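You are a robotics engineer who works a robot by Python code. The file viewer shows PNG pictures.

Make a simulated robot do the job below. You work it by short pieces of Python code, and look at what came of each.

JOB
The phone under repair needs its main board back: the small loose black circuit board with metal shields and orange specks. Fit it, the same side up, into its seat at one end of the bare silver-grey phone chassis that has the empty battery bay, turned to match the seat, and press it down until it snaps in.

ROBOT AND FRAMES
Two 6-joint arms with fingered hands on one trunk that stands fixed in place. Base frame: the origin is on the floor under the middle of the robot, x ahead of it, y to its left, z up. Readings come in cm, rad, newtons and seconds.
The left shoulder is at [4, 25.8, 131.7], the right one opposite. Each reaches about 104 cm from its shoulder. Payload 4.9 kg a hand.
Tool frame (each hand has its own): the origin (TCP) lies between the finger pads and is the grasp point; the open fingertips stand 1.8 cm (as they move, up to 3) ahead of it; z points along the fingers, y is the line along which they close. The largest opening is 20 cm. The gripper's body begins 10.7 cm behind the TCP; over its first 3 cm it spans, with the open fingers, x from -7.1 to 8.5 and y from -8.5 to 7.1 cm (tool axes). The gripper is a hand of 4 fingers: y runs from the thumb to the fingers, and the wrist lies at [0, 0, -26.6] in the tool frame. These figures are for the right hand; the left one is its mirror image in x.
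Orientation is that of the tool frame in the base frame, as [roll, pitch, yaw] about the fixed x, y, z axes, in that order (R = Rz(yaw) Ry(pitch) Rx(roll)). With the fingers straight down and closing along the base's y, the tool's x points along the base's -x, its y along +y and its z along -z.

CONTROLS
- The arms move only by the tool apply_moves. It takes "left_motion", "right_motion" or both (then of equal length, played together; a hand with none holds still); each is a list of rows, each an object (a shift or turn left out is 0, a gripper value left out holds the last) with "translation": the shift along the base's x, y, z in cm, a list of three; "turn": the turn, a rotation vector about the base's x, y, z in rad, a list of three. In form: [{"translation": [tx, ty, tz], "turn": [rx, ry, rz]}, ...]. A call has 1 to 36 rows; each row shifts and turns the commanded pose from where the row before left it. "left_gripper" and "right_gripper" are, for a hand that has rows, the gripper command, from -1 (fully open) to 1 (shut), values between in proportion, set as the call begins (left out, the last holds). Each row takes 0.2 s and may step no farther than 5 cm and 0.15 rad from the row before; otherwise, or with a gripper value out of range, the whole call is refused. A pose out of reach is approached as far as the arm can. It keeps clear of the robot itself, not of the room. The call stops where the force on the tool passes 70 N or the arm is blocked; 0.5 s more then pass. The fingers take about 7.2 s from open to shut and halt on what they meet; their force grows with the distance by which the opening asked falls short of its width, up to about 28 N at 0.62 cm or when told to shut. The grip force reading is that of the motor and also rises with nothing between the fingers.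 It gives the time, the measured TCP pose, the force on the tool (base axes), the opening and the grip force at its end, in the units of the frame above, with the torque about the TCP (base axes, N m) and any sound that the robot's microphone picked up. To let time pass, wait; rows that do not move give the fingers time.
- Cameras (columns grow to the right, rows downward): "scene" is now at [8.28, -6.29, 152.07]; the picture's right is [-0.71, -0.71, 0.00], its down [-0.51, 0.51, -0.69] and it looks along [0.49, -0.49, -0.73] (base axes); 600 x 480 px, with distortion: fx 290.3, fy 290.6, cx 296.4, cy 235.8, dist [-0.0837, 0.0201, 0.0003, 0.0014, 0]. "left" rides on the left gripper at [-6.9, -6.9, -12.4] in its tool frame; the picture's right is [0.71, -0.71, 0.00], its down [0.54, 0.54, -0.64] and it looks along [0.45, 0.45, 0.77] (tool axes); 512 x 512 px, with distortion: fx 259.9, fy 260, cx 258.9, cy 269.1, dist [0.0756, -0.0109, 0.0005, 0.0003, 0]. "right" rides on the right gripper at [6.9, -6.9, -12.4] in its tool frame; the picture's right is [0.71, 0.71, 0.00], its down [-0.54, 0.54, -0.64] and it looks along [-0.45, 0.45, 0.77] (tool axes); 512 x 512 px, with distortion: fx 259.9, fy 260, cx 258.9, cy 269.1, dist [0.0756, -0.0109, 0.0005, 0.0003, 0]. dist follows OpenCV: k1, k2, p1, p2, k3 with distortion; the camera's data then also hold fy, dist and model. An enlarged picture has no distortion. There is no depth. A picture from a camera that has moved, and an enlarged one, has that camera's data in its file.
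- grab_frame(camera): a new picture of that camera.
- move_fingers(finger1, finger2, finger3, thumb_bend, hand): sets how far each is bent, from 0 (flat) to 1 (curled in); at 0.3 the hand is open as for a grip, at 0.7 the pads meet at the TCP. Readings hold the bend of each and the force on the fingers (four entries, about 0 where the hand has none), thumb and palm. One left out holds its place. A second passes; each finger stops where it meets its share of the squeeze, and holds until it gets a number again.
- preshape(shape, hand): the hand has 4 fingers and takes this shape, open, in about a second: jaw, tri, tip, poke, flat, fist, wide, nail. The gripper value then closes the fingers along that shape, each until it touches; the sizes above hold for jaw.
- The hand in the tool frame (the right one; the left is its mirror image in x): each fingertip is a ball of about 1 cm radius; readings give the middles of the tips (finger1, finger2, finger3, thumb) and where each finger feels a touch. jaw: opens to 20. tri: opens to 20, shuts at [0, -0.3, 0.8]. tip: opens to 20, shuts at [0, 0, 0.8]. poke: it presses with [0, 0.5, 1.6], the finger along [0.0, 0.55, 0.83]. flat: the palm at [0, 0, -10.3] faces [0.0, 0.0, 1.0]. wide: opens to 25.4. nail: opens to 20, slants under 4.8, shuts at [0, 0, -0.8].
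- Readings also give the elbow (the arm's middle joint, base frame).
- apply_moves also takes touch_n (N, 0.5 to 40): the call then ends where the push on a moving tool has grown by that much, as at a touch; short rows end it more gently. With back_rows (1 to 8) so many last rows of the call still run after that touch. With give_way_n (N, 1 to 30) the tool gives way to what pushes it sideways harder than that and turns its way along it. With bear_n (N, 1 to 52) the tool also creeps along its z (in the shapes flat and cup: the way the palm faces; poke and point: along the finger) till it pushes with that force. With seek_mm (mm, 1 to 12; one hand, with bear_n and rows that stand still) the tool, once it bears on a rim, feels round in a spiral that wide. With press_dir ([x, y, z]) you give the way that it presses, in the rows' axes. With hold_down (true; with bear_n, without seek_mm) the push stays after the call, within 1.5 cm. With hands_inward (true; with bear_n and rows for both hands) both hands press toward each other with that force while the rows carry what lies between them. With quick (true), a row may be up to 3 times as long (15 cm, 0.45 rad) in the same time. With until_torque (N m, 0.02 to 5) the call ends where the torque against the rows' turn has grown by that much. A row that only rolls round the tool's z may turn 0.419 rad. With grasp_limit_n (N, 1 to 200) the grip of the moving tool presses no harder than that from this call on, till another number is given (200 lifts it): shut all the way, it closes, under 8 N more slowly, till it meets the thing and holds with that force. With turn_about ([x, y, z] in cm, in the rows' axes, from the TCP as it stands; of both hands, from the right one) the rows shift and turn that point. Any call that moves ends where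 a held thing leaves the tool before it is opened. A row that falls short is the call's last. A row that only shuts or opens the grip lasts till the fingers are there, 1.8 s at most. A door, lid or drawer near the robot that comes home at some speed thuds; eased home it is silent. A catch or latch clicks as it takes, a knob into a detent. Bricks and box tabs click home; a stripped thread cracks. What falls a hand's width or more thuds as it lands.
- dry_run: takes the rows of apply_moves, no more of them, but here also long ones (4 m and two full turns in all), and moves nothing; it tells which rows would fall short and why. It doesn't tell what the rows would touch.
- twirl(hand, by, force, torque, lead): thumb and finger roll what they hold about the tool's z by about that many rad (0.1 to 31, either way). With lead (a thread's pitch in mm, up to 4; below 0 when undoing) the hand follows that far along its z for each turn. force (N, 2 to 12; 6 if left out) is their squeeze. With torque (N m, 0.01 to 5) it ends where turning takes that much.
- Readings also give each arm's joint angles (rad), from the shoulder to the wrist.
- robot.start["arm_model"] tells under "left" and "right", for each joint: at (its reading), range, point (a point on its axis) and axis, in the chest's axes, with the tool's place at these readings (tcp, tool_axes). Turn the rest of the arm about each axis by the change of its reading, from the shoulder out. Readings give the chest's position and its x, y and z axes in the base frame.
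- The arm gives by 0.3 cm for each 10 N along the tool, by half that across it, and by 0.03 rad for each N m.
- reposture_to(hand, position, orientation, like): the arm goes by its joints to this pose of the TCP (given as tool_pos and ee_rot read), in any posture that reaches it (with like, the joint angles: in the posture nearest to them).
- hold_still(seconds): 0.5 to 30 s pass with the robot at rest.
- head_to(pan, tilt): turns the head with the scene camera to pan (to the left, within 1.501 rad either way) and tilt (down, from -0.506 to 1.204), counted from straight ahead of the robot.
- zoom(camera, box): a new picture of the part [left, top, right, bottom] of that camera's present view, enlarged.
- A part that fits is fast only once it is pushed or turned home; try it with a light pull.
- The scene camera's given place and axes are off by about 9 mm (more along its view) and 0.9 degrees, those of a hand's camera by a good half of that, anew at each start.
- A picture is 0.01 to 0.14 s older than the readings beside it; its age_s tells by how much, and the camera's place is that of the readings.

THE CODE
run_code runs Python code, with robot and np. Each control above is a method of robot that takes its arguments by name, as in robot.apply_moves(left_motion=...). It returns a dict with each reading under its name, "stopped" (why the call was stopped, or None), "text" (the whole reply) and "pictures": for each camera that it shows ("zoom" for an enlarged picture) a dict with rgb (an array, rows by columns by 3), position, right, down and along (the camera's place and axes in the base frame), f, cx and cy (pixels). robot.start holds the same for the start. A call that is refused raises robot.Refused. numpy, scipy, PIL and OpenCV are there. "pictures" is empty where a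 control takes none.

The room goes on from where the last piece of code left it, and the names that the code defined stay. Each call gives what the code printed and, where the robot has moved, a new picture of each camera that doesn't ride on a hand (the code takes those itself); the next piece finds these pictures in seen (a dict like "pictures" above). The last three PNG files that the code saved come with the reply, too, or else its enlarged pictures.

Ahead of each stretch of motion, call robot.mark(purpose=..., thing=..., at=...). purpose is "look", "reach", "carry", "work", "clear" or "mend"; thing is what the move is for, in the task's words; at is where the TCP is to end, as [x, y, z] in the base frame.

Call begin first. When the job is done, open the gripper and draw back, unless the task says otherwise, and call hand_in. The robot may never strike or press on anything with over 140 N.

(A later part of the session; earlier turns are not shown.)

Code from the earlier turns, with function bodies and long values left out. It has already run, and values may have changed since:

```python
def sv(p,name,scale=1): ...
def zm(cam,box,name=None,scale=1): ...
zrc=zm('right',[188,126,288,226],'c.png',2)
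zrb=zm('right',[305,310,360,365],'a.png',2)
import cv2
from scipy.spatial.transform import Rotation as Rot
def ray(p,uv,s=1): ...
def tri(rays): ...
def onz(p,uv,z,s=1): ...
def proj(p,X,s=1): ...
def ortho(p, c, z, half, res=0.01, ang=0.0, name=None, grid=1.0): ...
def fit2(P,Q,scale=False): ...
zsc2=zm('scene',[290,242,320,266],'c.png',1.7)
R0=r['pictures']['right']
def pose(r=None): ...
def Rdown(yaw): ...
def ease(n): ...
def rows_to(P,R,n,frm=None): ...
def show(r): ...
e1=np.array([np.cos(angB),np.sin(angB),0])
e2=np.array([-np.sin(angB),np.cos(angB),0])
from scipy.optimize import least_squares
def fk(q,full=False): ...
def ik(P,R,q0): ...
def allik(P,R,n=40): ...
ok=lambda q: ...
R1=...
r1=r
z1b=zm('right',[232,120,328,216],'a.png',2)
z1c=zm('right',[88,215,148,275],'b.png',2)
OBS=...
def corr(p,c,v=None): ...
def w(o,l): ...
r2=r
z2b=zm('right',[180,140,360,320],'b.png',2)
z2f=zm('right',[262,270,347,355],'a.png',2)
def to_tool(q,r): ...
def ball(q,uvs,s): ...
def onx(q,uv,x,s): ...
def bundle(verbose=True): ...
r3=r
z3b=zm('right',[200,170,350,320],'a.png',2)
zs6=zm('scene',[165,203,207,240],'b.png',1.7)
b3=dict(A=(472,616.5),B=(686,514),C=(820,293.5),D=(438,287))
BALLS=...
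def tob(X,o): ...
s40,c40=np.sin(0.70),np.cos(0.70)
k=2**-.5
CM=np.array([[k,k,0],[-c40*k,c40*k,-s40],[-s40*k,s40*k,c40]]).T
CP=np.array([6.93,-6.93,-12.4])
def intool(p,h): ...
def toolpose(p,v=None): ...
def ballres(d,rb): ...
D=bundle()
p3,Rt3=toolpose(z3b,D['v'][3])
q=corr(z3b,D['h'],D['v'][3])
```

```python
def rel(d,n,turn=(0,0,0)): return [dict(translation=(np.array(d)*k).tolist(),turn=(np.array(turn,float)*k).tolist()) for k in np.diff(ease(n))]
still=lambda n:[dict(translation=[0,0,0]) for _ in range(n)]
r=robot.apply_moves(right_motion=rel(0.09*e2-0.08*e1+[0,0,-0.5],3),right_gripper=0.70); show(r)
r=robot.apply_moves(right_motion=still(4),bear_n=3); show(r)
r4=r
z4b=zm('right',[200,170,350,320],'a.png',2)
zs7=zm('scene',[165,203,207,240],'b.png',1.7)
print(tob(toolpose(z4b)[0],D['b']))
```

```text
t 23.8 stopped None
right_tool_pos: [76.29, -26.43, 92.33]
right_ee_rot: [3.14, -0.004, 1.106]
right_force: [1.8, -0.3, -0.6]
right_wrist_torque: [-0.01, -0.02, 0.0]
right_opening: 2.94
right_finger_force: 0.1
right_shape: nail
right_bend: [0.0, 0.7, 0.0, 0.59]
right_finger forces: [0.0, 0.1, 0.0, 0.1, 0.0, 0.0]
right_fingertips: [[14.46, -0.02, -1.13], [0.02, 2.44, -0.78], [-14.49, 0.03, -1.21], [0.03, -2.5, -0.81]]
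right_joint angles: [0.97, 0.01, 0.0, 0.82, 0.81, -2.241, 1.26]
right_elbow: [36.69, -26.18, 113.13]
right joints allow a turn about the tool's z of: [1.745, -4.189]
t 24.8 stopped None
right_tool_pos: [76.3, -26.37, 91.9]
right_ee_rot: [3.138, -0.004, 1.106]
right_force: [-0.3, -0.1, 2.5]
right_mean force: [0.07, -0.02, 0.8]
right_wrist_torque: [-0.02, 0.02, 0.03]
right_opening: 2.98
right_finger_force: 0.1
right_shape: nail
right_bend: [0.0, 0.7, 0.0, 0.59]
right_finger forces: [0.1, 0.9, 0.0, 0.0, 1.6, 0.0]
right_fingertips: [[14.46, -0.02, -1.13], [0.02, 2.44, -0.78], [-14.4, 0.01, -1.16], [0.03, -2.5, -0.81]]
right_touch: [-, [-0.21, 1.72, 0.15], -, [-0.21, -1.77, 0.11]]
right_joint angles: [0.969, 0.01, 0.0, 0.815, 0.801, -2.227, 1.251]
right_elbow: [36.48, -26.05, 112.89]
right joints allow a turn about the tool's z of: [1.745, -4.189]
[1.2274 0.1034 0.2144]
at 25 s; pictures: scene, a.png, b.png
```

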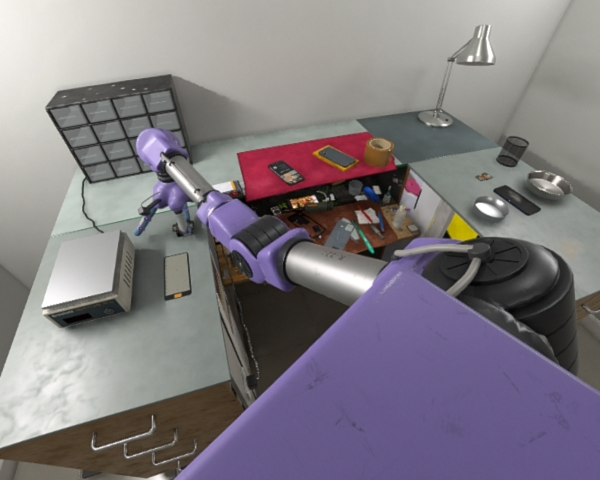

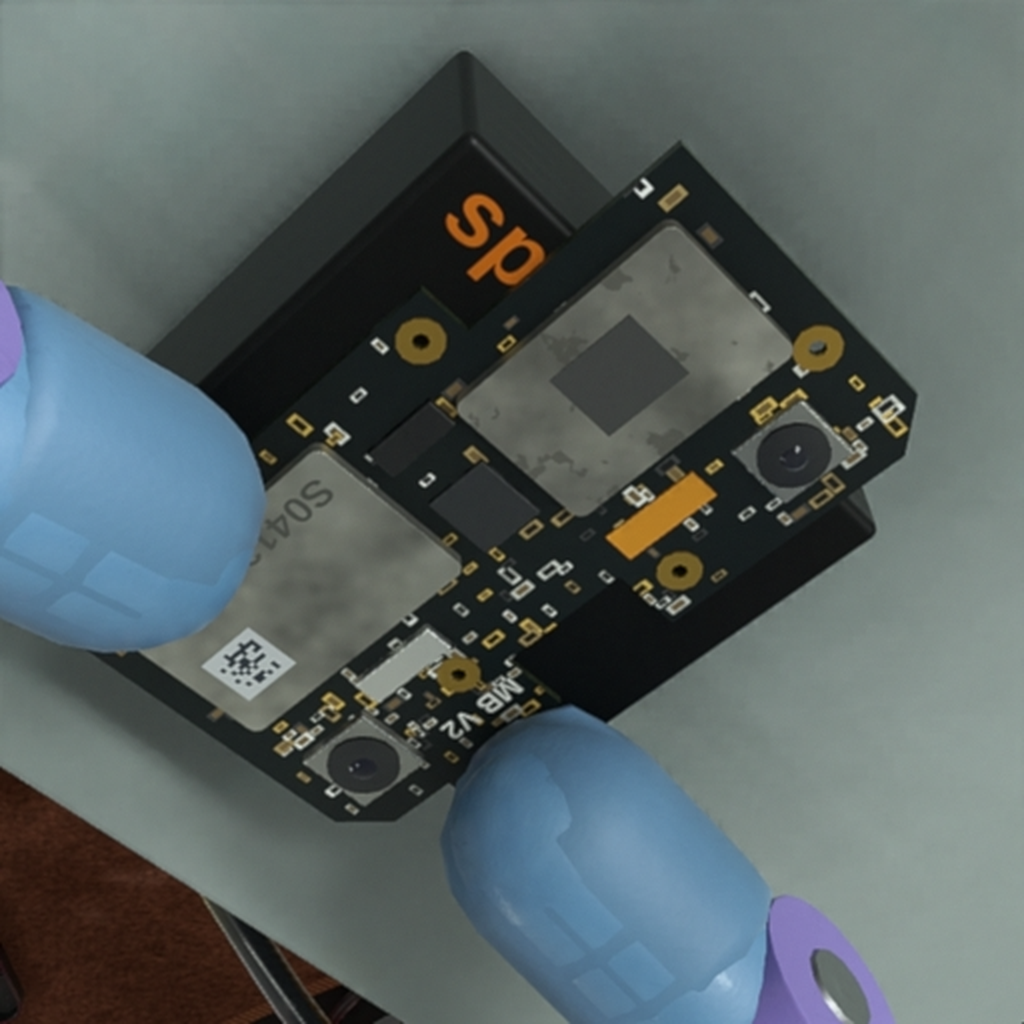

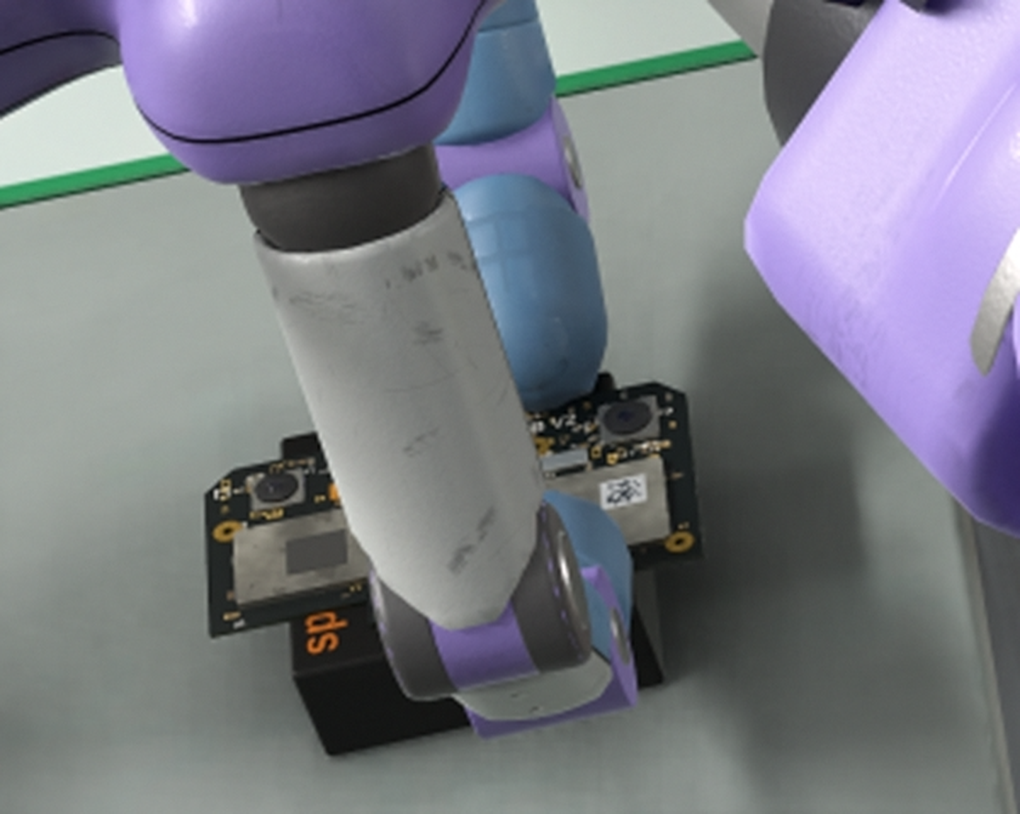

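```python
b4=dict(A=(458,674.5),B=(679.5,571),C=(818,347.5),D=(421.5,341))
def pnp(q,uv,s,x0,flat=True,extra=None):
    def f(x):
        R=Rot.from_euler('xyz',[x[4],x[5],x[3]])
        res=[(proj(q,x[:3]+R.apply(np.r_[D['L'][k],0]),s)-uv[k]) for k in uv]
        return np.r_[np.ravel(res),x[4:]*(1e5 if flat else 1)]
    so=least_squares(f,np.r_[x0[:4],0,0]);return so.x,np.abs(so.fun).max()
q=corr(z4b,D['h']);o,e=pnp(q,b4,2,D['b']);print(o,e,pnp(q,b4,2,D['b'],False))
p4,Rt4=toolpose(z4b);print('tcp in board',tob(p4,o))
for uvs in ([(442,840),(450,880),(456,785),(478,750),(515,722),(482,925),(640,750)],[(265,503),(233,593),(192,632),(115,650),(243,433),(62,644),(192,383)]):
    n,sn=ball(q,uvs,2);print(tob(q['position']+n*1.0746/sn,o), tob(q['position']+n*((p4-q['position'])@Rt4.apply([1,0,0]))/(n@Rt4.apply([1,0,0])),o))
for h in (0,-0.05,-0.1,-0.15): print(tob(onz(q,(570,705),o[2]+h,2),o),tob(onz(corr(zs7,D['s']),(592,391),D['b'][2]+h,1.7),D['b']))
z4f=zm('right',[258,255,308,305],'a.png',2)
zs8=zm('scene',[181,216,197,229],'b.png',1.5)
```

```text
[ 76.727  -24.8931  91.7995  -2.0288   0.      -0.    ] 0.36062491135101027 (array([ 76.7273, -24.8936,  91.7991,  -2.029 ,  -0.0002,  -0.0007]), np.float64(0.3869255257932309))
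tcp in board [1.3201 0.1169 0.1564]
[1.5913 2.8225 0.5019] [1.3357 2.4944 0.9113]
[ 1.19   -2.5565  1.1125] [ 1.3103 -2.4882  0.9194]
[0.7389 2.0748 0.    ] [2.037  2.0254 0.    ]
[ 0.7653  2.1101 -0.05  ] [ 2.0277  2.084  -0.05  ]
[ 0.7917  2.1454 -0.1   ] [ 2.0185  2.1427 -0.1   ]
[ 0.818   2.1807 -0.15  ] [ 2.0093  2.2013 -0.15  ]
at 25 s; pictures: a.png, b.png
```

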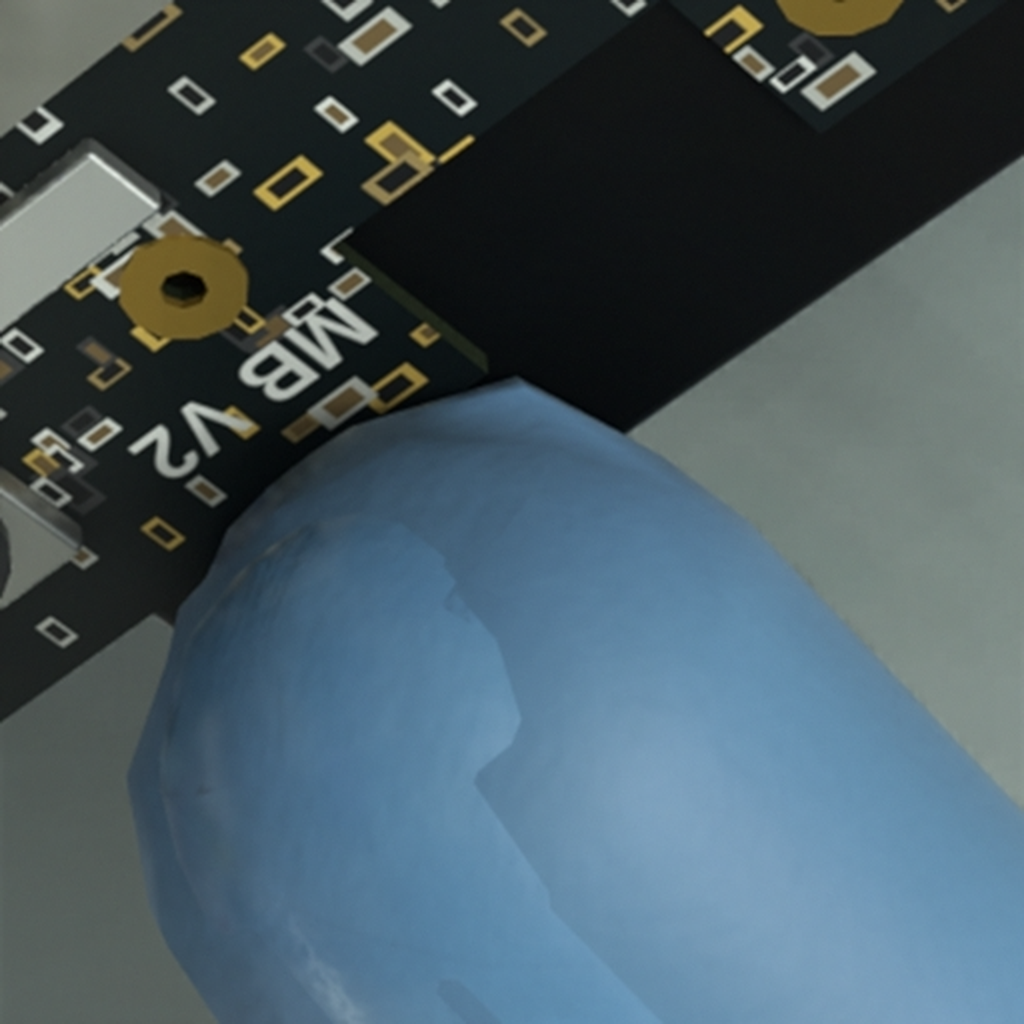

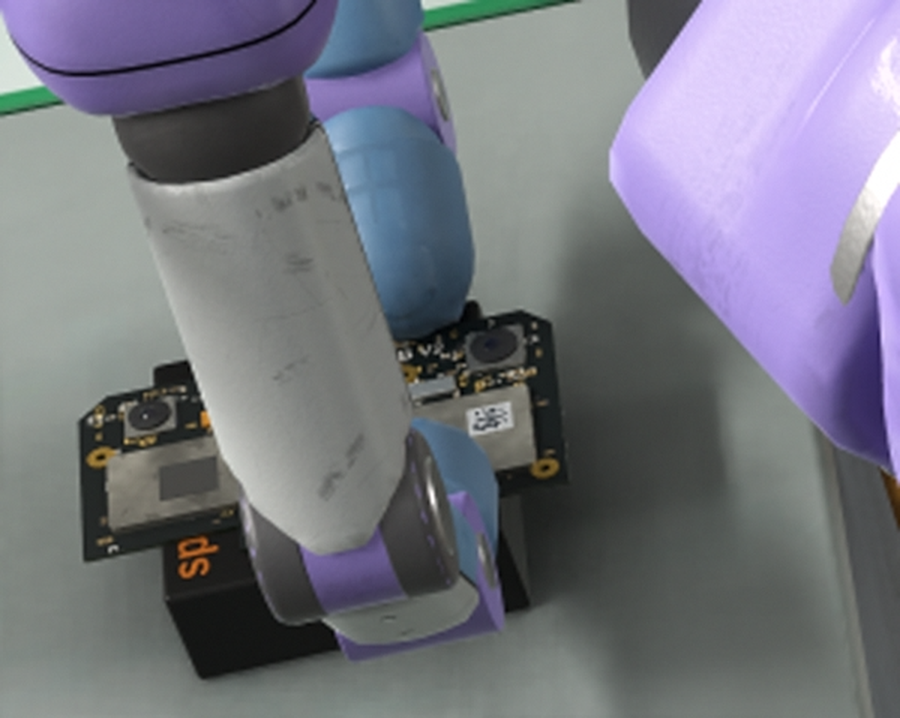

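```python
r=robot.apply_moves(right_motion=still(5),right_gripper=1,grasp_limit_n=5,bear_n=3); show(r)
r5=r
z5b=zm('right',[200,170,350,320],'a.png',2)
z5f=zm('right',[258,255,308,305],'b.png',1.5)
zs8=zm('scene',[165,203,207,240],'c.png',1.5)
```

```text
t 27.2 stopped None
right_tool_pos: [76.3, -26.45, 91.83]
right_ee_rot: [3.14, -0.004, 1.106]
right_force: [-0.5, -0.8, 2.1]
right_mean force: [-0.44, -0.08, 2.39]
right_wrist_torque: [0.01, 0.0, 0.02]
right_opening: 1.35
right_finger_force: 4.4
right_shape: nail
right_bend: [0.16, 0.75, 0.16, 0.59]
right_finger forces: [0.0, 4.1, 0.0, 0.0, 5.0, 0.0]
right_fingertips: [[12.87, 0.05, 0.09], [0.01, 0.81, -0.91], [-13.01, 0.0, 0.04], [-0.05, -2.21, -0.94]]
right_touch: [-, [-0.04, 0.34, -0.01], -, [0.05, -1.6, 0.01]]
right_joint angles: [0.972, 0.01, 0.0, 0.808, 0.799, -2.224, 1.248]
right_elbow: [36.39, -26.15, 113.18]
right joints allow a turn about the tool's z of: [1.745, -4.189]
at 27 s; pictures: scene, a.png, b.png, c.png
```

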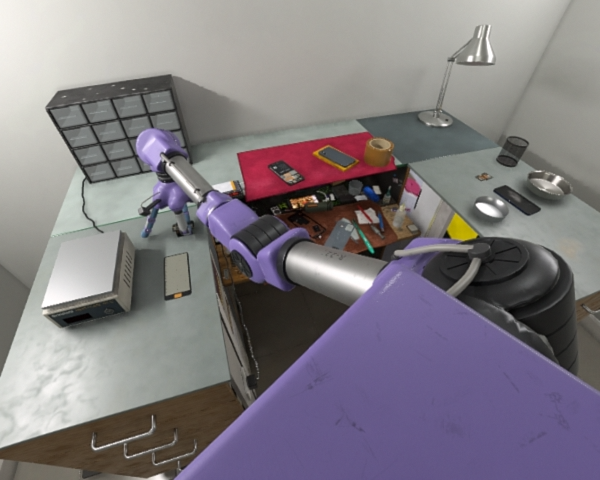

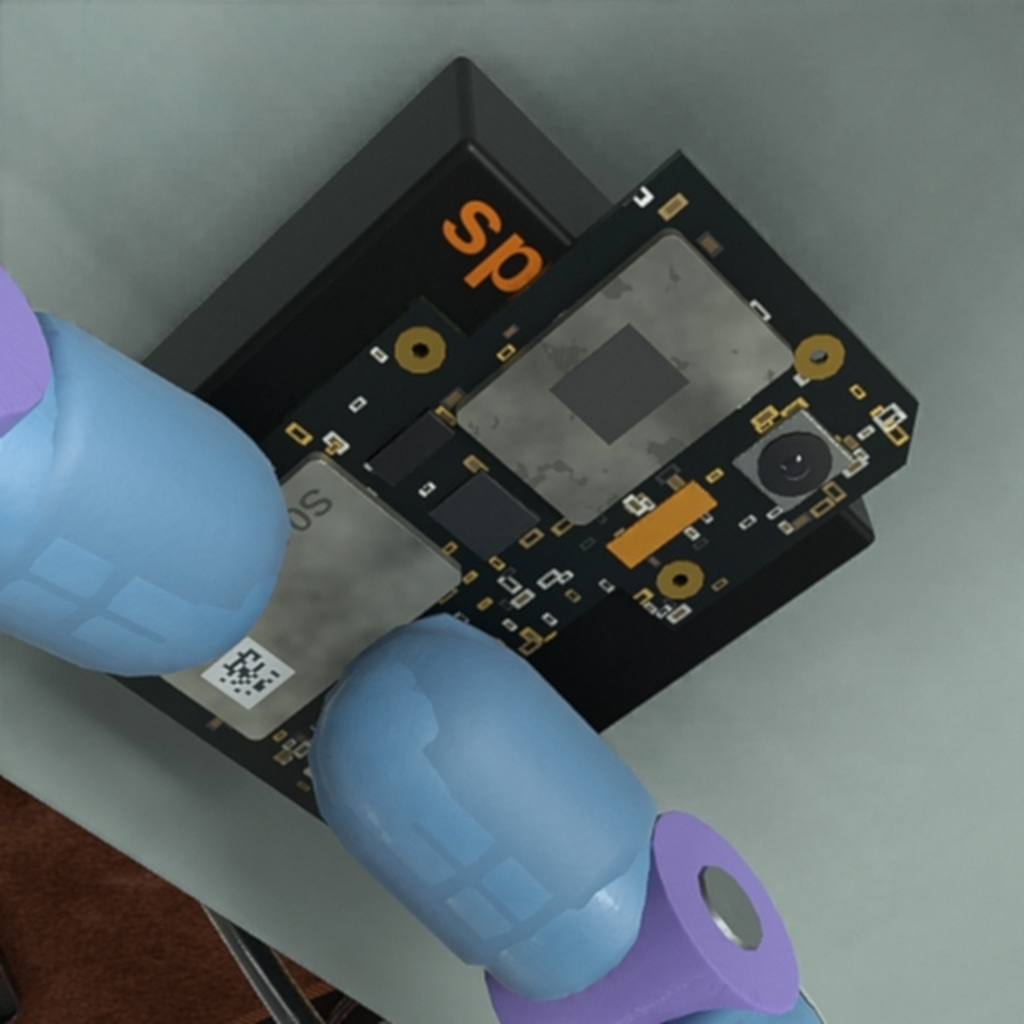

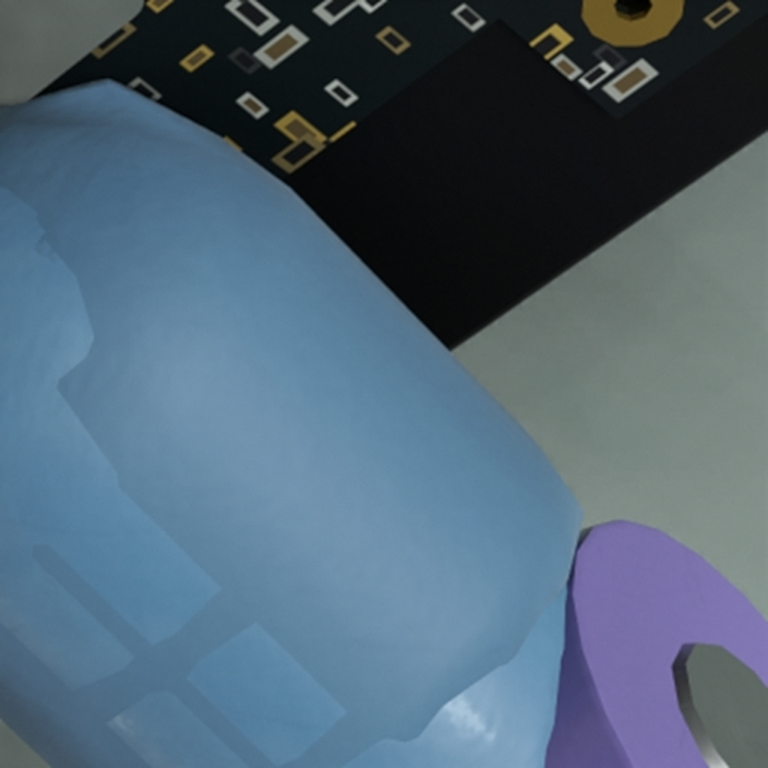

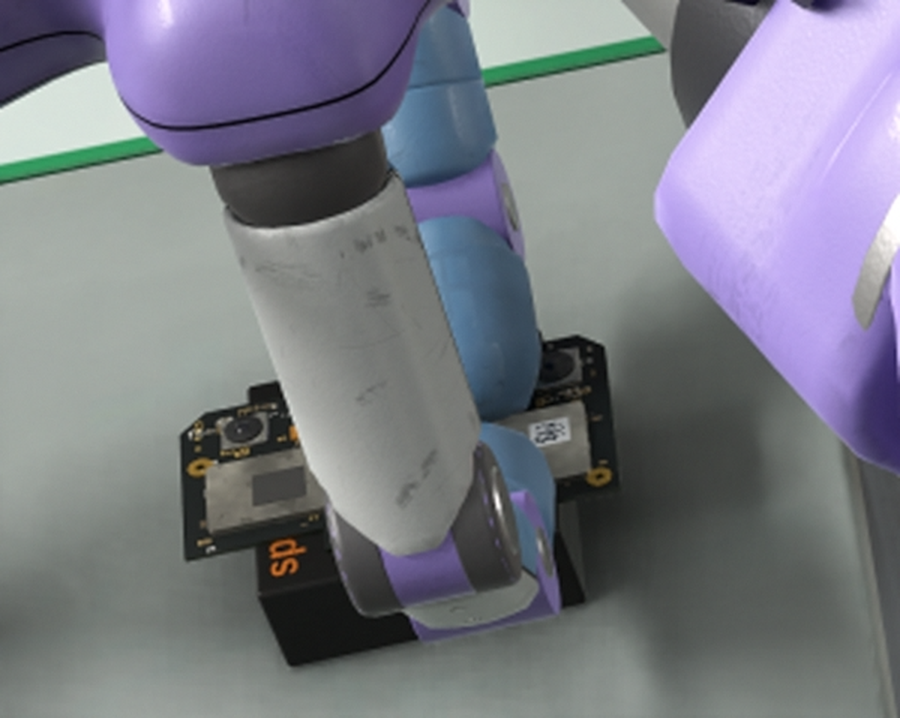

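```python
r=robot.move_fingers(finger1=0,finger3=0,hand='right'); show(r)
z6b=zm('right',[200,170,350,320],'a.png',2)
def ring(p,uv,s,rad):
    # refine centre of a gold ring near uv (coords at scale s)
    im=cv2.resize(p['rgb'],None,fx=s,fy=s,interpolation=cv2.INTER_CUBIC).astype(float)
    g=(im[...,0]+im[...,1])/2-im[...,2]
    c=np.array(uv,float)
    from scipy.ndimage import map_coordinates,gaussian_filter1d
    for it in range(3):
        P=[]
        rs=np.arange(0.55*rad,1.5*rad,0.25)
        for a_ in np.linspace(0,2*np.pi,72,endpoint=False):
            d=np.array([np.cos(a_),np.sin(a_)]);v=map_coordinates(g,[c[1]+rs*d[1],c[0]+rs*d[0]],order=1)
            dv=gaussian_filter1d(v,4,order=1);P.append(c+d*rs[np.argmin(dv)])
        P=np.array(P)
        def f(x):
            d=P-x[:2];return np.hypot(d[:,0]*x[2]+d[:,1]*x[4],d[:,1]*x[3]+d[:,0]*x[4])-rad
        c=least_squares(f,np.r_[c,1,1,0],loss='cauchy',f_scale=0.7).x[:2]
    return c
def board_in_tool(z,guess,s=2,rad=24):
    uv={k:ring(z,v,s,rad) for k,v in guess.items()};return uv
g5=dict(B=(680,580),C=(819,356),D=(420,350))
print(board_in_tool(z5b,g5));print(board_in_tool(z6b,g5))
```

```text
t 28.1 stopped None
right_tool_pos: [76.3, -26.45, 91.83]
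right_ee_rot: [3.14, -0.004, 1.106]
right_force: [-1.1, -0.5, 2.1]
right_mean force: [-0.61, -0.13, 2.77]
right_wrist_torque: [0.02, 0.02, 0.02]
right_opening: 11.73
right_finger_force: 5.1
right_shape: fingers
right_bend: [0.15, 0.75, 0.17, 0.59]
right_finger forces: [0.0, 4.1, 0.1, 0.1, 5.1, 0.0]
right_fingertips: [[13.04, -0.09, -0.06], [0.01, 0.81, -0.91], [-12.91, 0.04, -0.05], [-0.05, -2.21, -0.94]]
right_touch: [-, [0.11, 0.3, -0.04], -, [-0.03, -1.68, -0.04]]
right_joint angles: [0.972, 0.01, 0.0, 0.808, 0.799, -2.224, 1.248]
right_elbow: [36.39, -26.15, 113.18]
{'B': array([679.7811, 579.2571]), 'C': array([818.565 , 356.4917]), 'D': array([419.6436, 349.5744])}
{'B': array([679.7707, 579.2391]), 'C': array([818.595 , 356.4348]), 'D': array([419.6513, 349.505 ])}
at 28 s; pictures: scene, a.png
```

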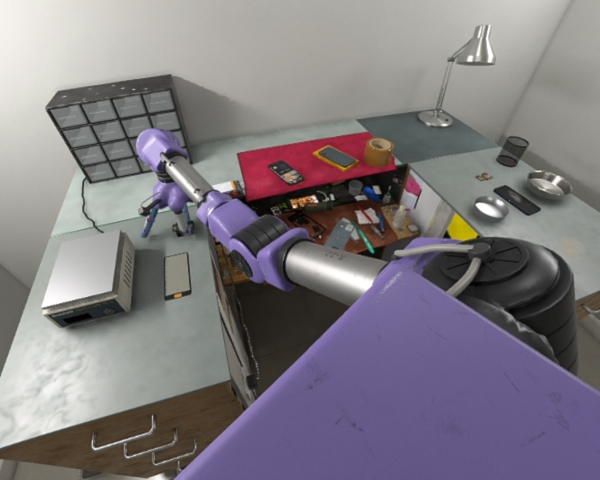

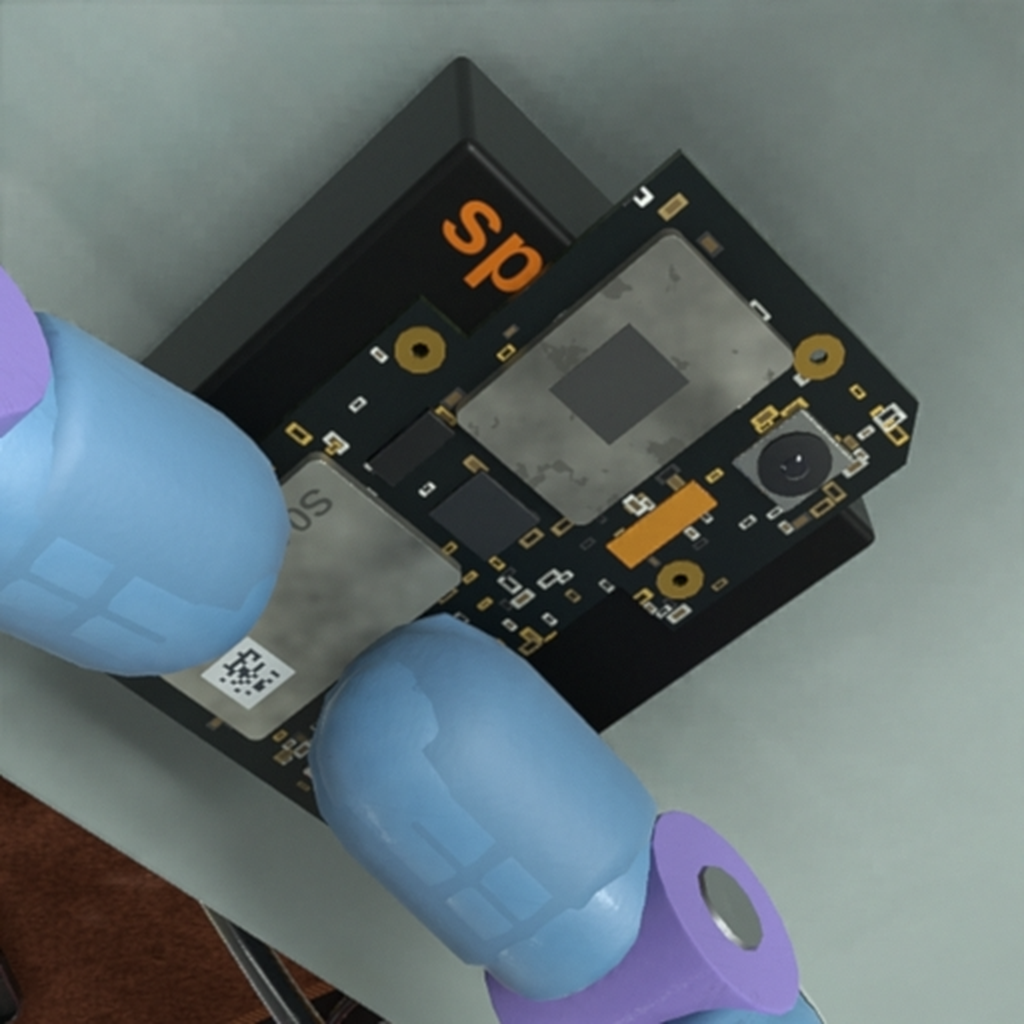

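```python
g=robot.grab_frame(camera='right');R6=g['pictures']['right'];print(g['text'])
robot.mark(purpose='carry',thing='main board',at=[76.3,-26.45,92.7])
r=robot.apply_moves(right_motion=rel([0,0,0.9],3)); show(r)
z7b=zm('right',[200,170,350,320],'a.png',2)
print(board_in_tool(z7b,g5))
R7=robot.grab_frame(camera='right')['pictures']['right']
sv(np.hstack([R6['rgb'],R7['rgb']]),'b.png',1.5)
zs9=zm('scene',[130,185,215,253],'c.png',1.7)
```

```text
taken
t 29.1 stopped None
right_tool_pos: [76.34, -26.42, 92.53]
right_ee_rot: [3.14, -0.004, 1.106]
right_force: [0.8, 0.5, 0.9]
right_wrist_torque: [0.0, -0.03, -0.02]
right_opening: 11.72
right_finger_force: 3.0
right_shape: fingers
right_bend: [0.15, 0.75, 0.17, 0.6]
right_finger forces: [0.0, 3.1, 0.0, 0.1, 3.1, 0.0]
right_fingertips: [[13.04, -0.09, -0.06], [0.01, 0.81, -0.91], [-12.89, -0.02, -0.21], [-0.05, -2.21, -0.94]]
right_touch: [-, [0.02, 0.19, -0.06], -, [0.05, -1.57, 0.13]]
right_joint angles: [0.974, 0.01, 0.0, 0.822, 0.815, -2.248, 1.265]
right_elbow: [36.64, -26.18, 113.27]
right joints allow a turn about the tool's z of: [1.745, -4.189]
{'B': array([680.3306, 577.852 ]), 'C': array([819.2385, 355.7031]), 'D': array([421.4747, 349.1628])}
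at 29 s; pictures: scene, a.png, b.png, c.png
```

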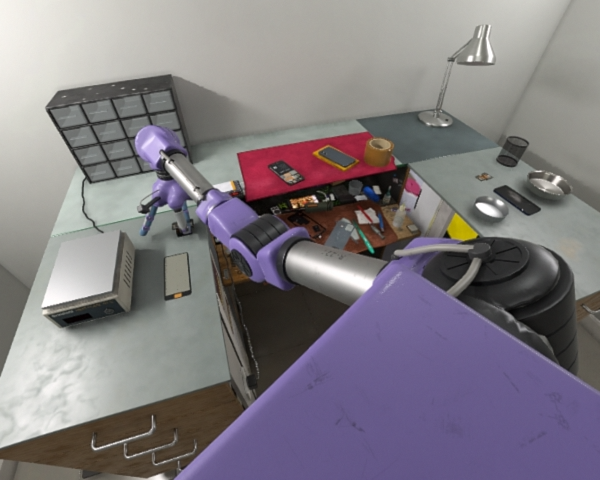

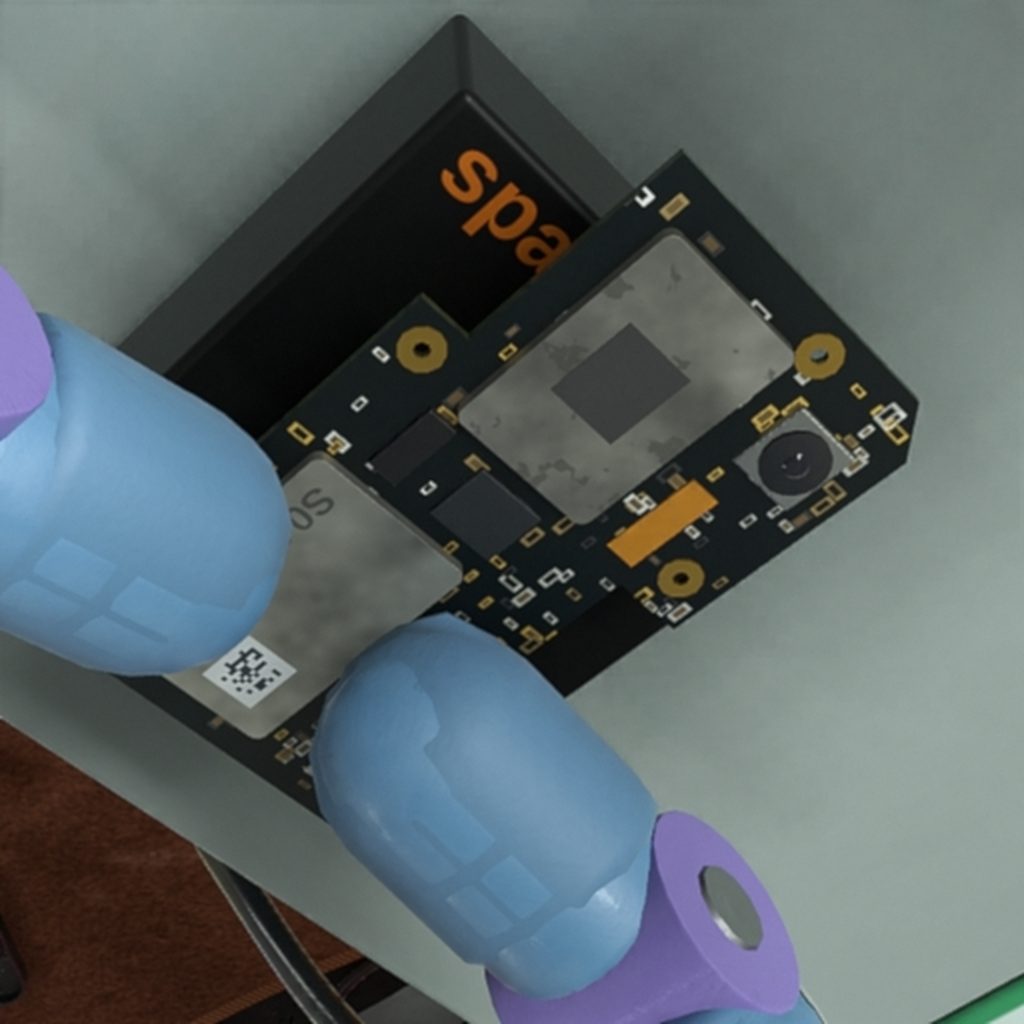

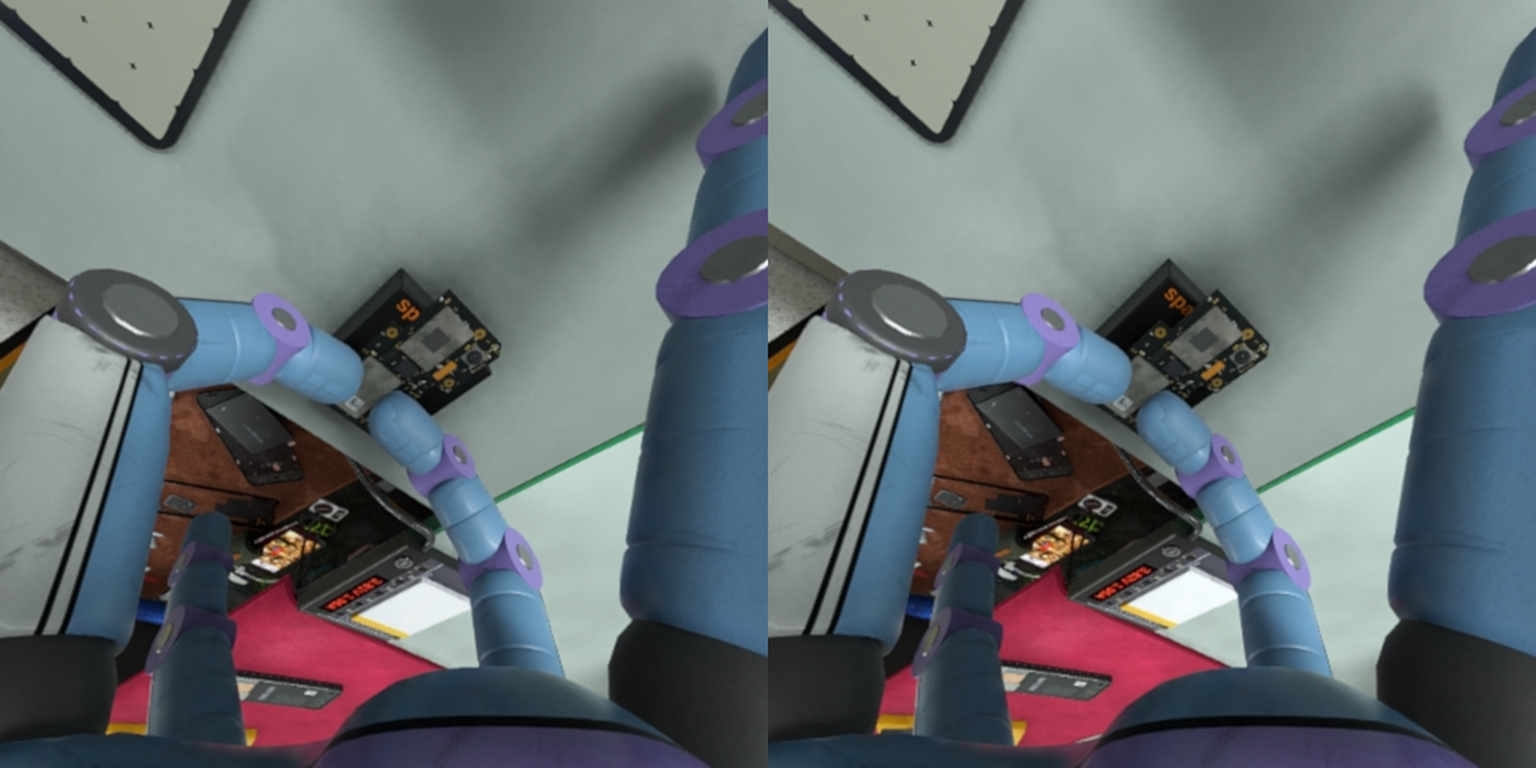

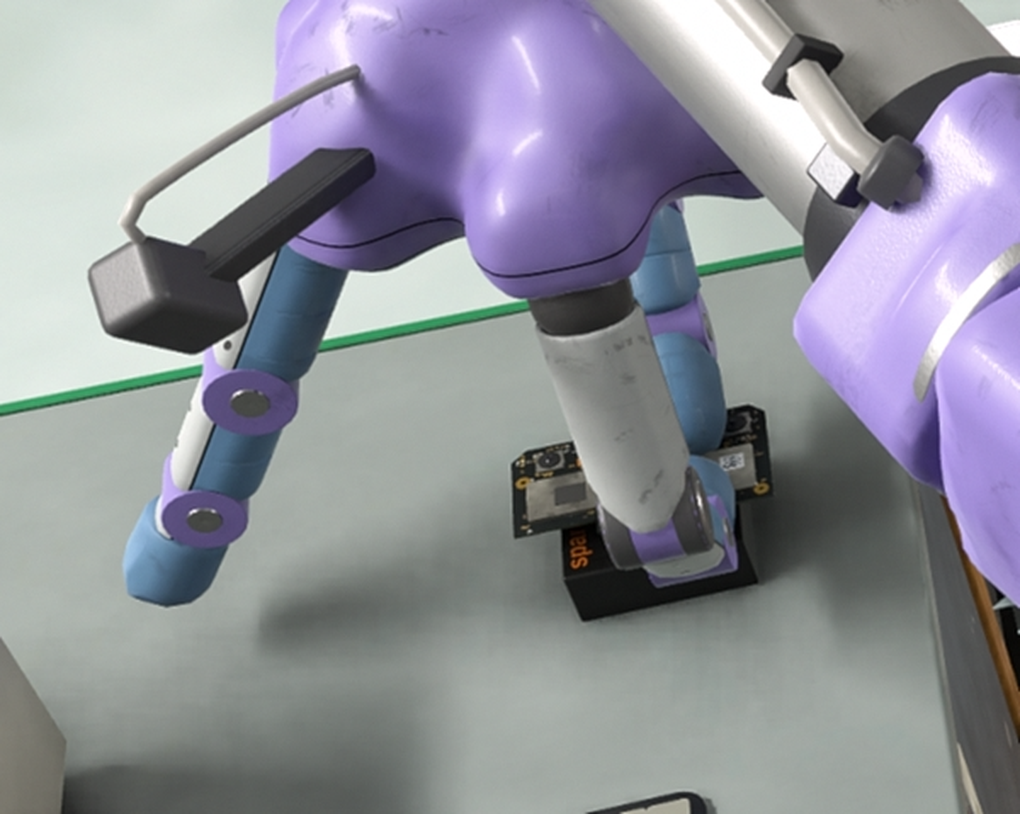

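```python
def shift(a,b,box):
    l,t,r_,b_=box
    A=cv2.cvtColor(a['rgb'],cv2.COLOR_RGB2GRAY).astype(np.float32);B=cv2.cvtColor(b['rgb'],cv2.COLOR_RGB2GRAY).astype(np.float32)
    W=np.array([[1,0,l],[0,1,t]],np.float32)
    cc_,W=cv2.findTransformECC(A[t:b_,l:r_],B,W,cv2.MOTION_TRANSLATION,(3,100,1e-6),None,1)
    return W[:,2]-[l,t],cc_
print(shift(R6,R7,(445,160,505,210)),shift(R6,R7,(468,55,508,100)),shift(R6,R7,(102,402,150,440)))
R8=robot.grab_frame(camera='right')['pictures']['right']
print(shift(R7,R8,(445,160,505,210)),shift(R7,R8,(468,55,508,100)))
# chassis outer wall and mat height
qs=corr(zsc2,D['s']);q0=corr(zrc,D['h'],D['v'][0]);q1=corr(z1c,D['h'],D['v'][1])
print('screw',tri([ray(qs,(553,176),1.7),ray(q0,(46,481),2),ray(q1,(741,851),2)]), D['c'])
print('mat corner',tri([ray(corr(R0,D['h']),(456,618),2),ray(corr(R1,D['h']),(430,616),2)]))
q=corr(R0,D['h']);ortho(q,D['c'][:2],70.6,20,res=0.04,ang=D['c'][3],grid=2,name='a.png')
q=corr(R1,D['h']);ortho(q,D['c'][:2],70.6,20,res=0.04,ang=D['c'][3],grid=2,name='b.png');
```

```text
(array([-0.0876,  0.055 ]), 0.9976526890678132) (array([ 0.663 , -1.1506]), 0.7101541860870269) (array([ 0.0597, -1.9923]), 0.8985210036883189)
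(array([-0.0146,  0.0042]), 0.998528680478128) (array([0.006 , 0.0026]), 0.9995055695003509)
screw (array([ 57.7707, -60.653 ,  70.3212]), [0.01, 0.01, 0.02]) [ 55.0876 -56.5488  70.4962  -3.3462]
mat corner (array([ 75.6906, -48.1231,  88.629 ]), [0.19, 0.19])
at 29 s; pictures: a.png, b.png
```

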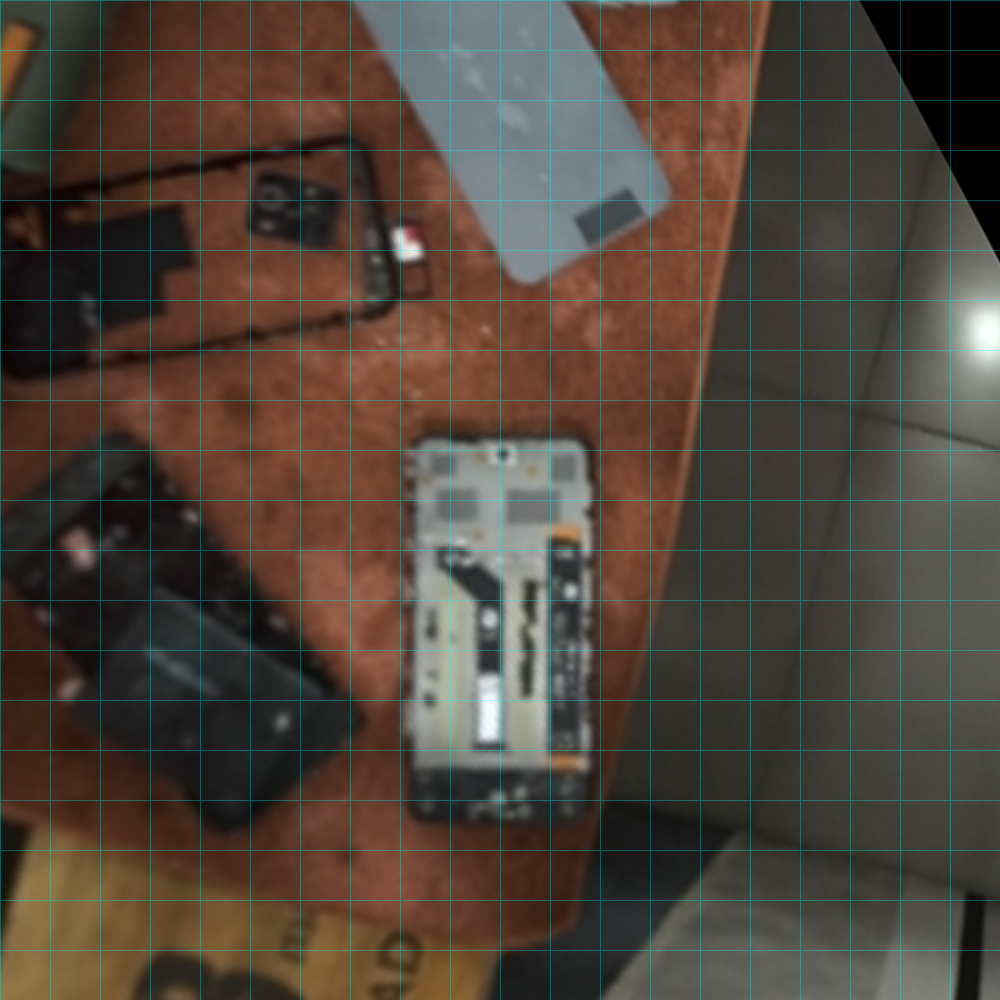

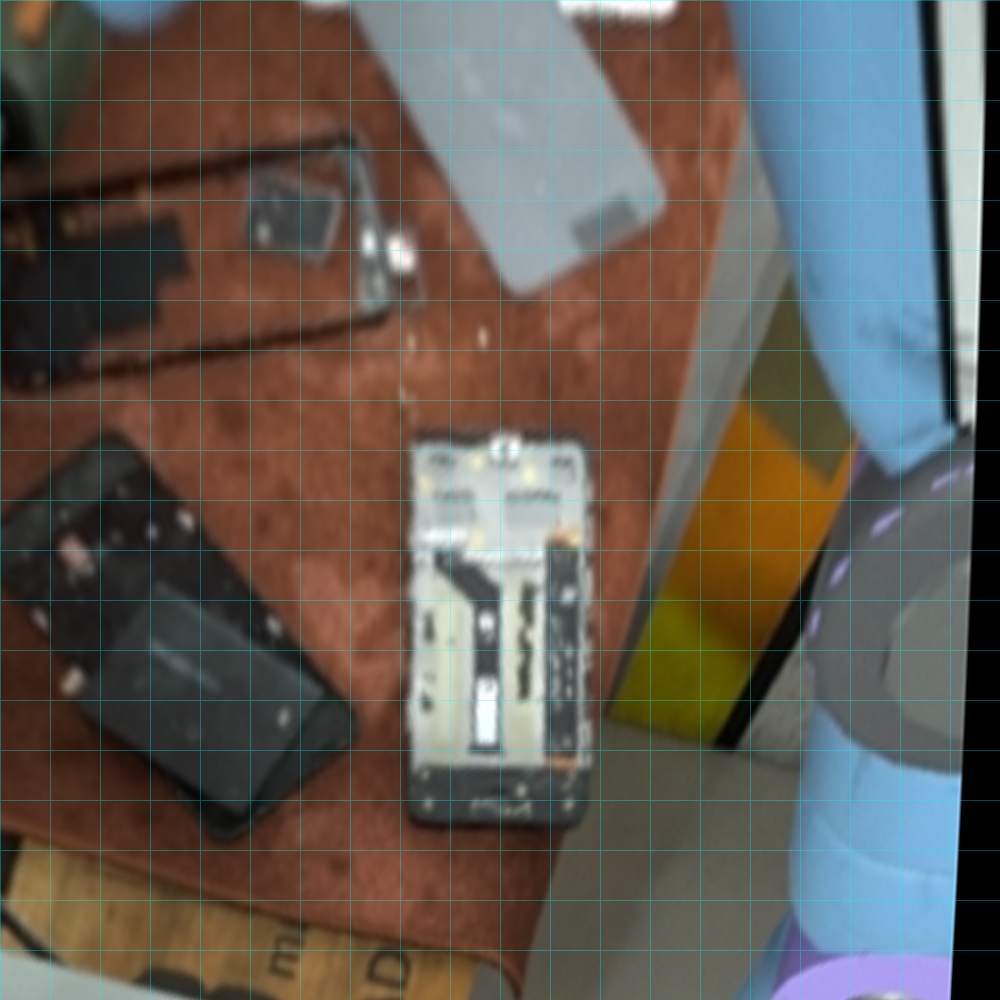

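```python
r=robot.move_fingers(finger1=0,hand='right'); show(r)
z8b=zm('right',[200,170,350,320])
print(board_in_tool(z8b,g5))
R8=robot.grab_frame(camera='right')['pictures']['right']
sv(np.hstack([R7['rgb'],R8['rgb']]),'b.png',1.5)
```

```text
t 30.0 stopped None
right_tool_pos: [76.33, -26.41, 92.52]
right_ee_rot: [3.14, -0.004, 1.106]
right_force: [0.0, -0.4, 0.7]
right_mean force: [0.14, -0.08, -0.33]
right_wrist_torque: [-0.02, 0.01, 0.0]
right_opening: 11.72
right_finger_force: 2.7
right_shape: fingers
right_bend: [0.15, 0.75, 0.15, 0.6]
right_finger forces: [0.1, 3.1, 0.1, 0.0, 3.2, 0.0]
right_fingertips: [[13.04, -0.09, -0.06], [0.01, 0.81, -0.91], [-13.18, 0.01, -0.43], [-0.05, -2.21, -0.94]]
right_touch: [-, [0.0, 0.22, -0.01], -, [0.01, -1.59, 0.17]]
right_joint angles: [0.974, 0.01, 0.0, 0.82, 0.815, -2.248, 1.265]
right_elbow: [36.64, -26.18, 113.27]
{'B': array([680.4096, 577.7729]), 'C': array([819.2726, 355.6833]), 'D': array([421.426 , 349.1263])}
at 30 s; pictures: scene, b.png
```

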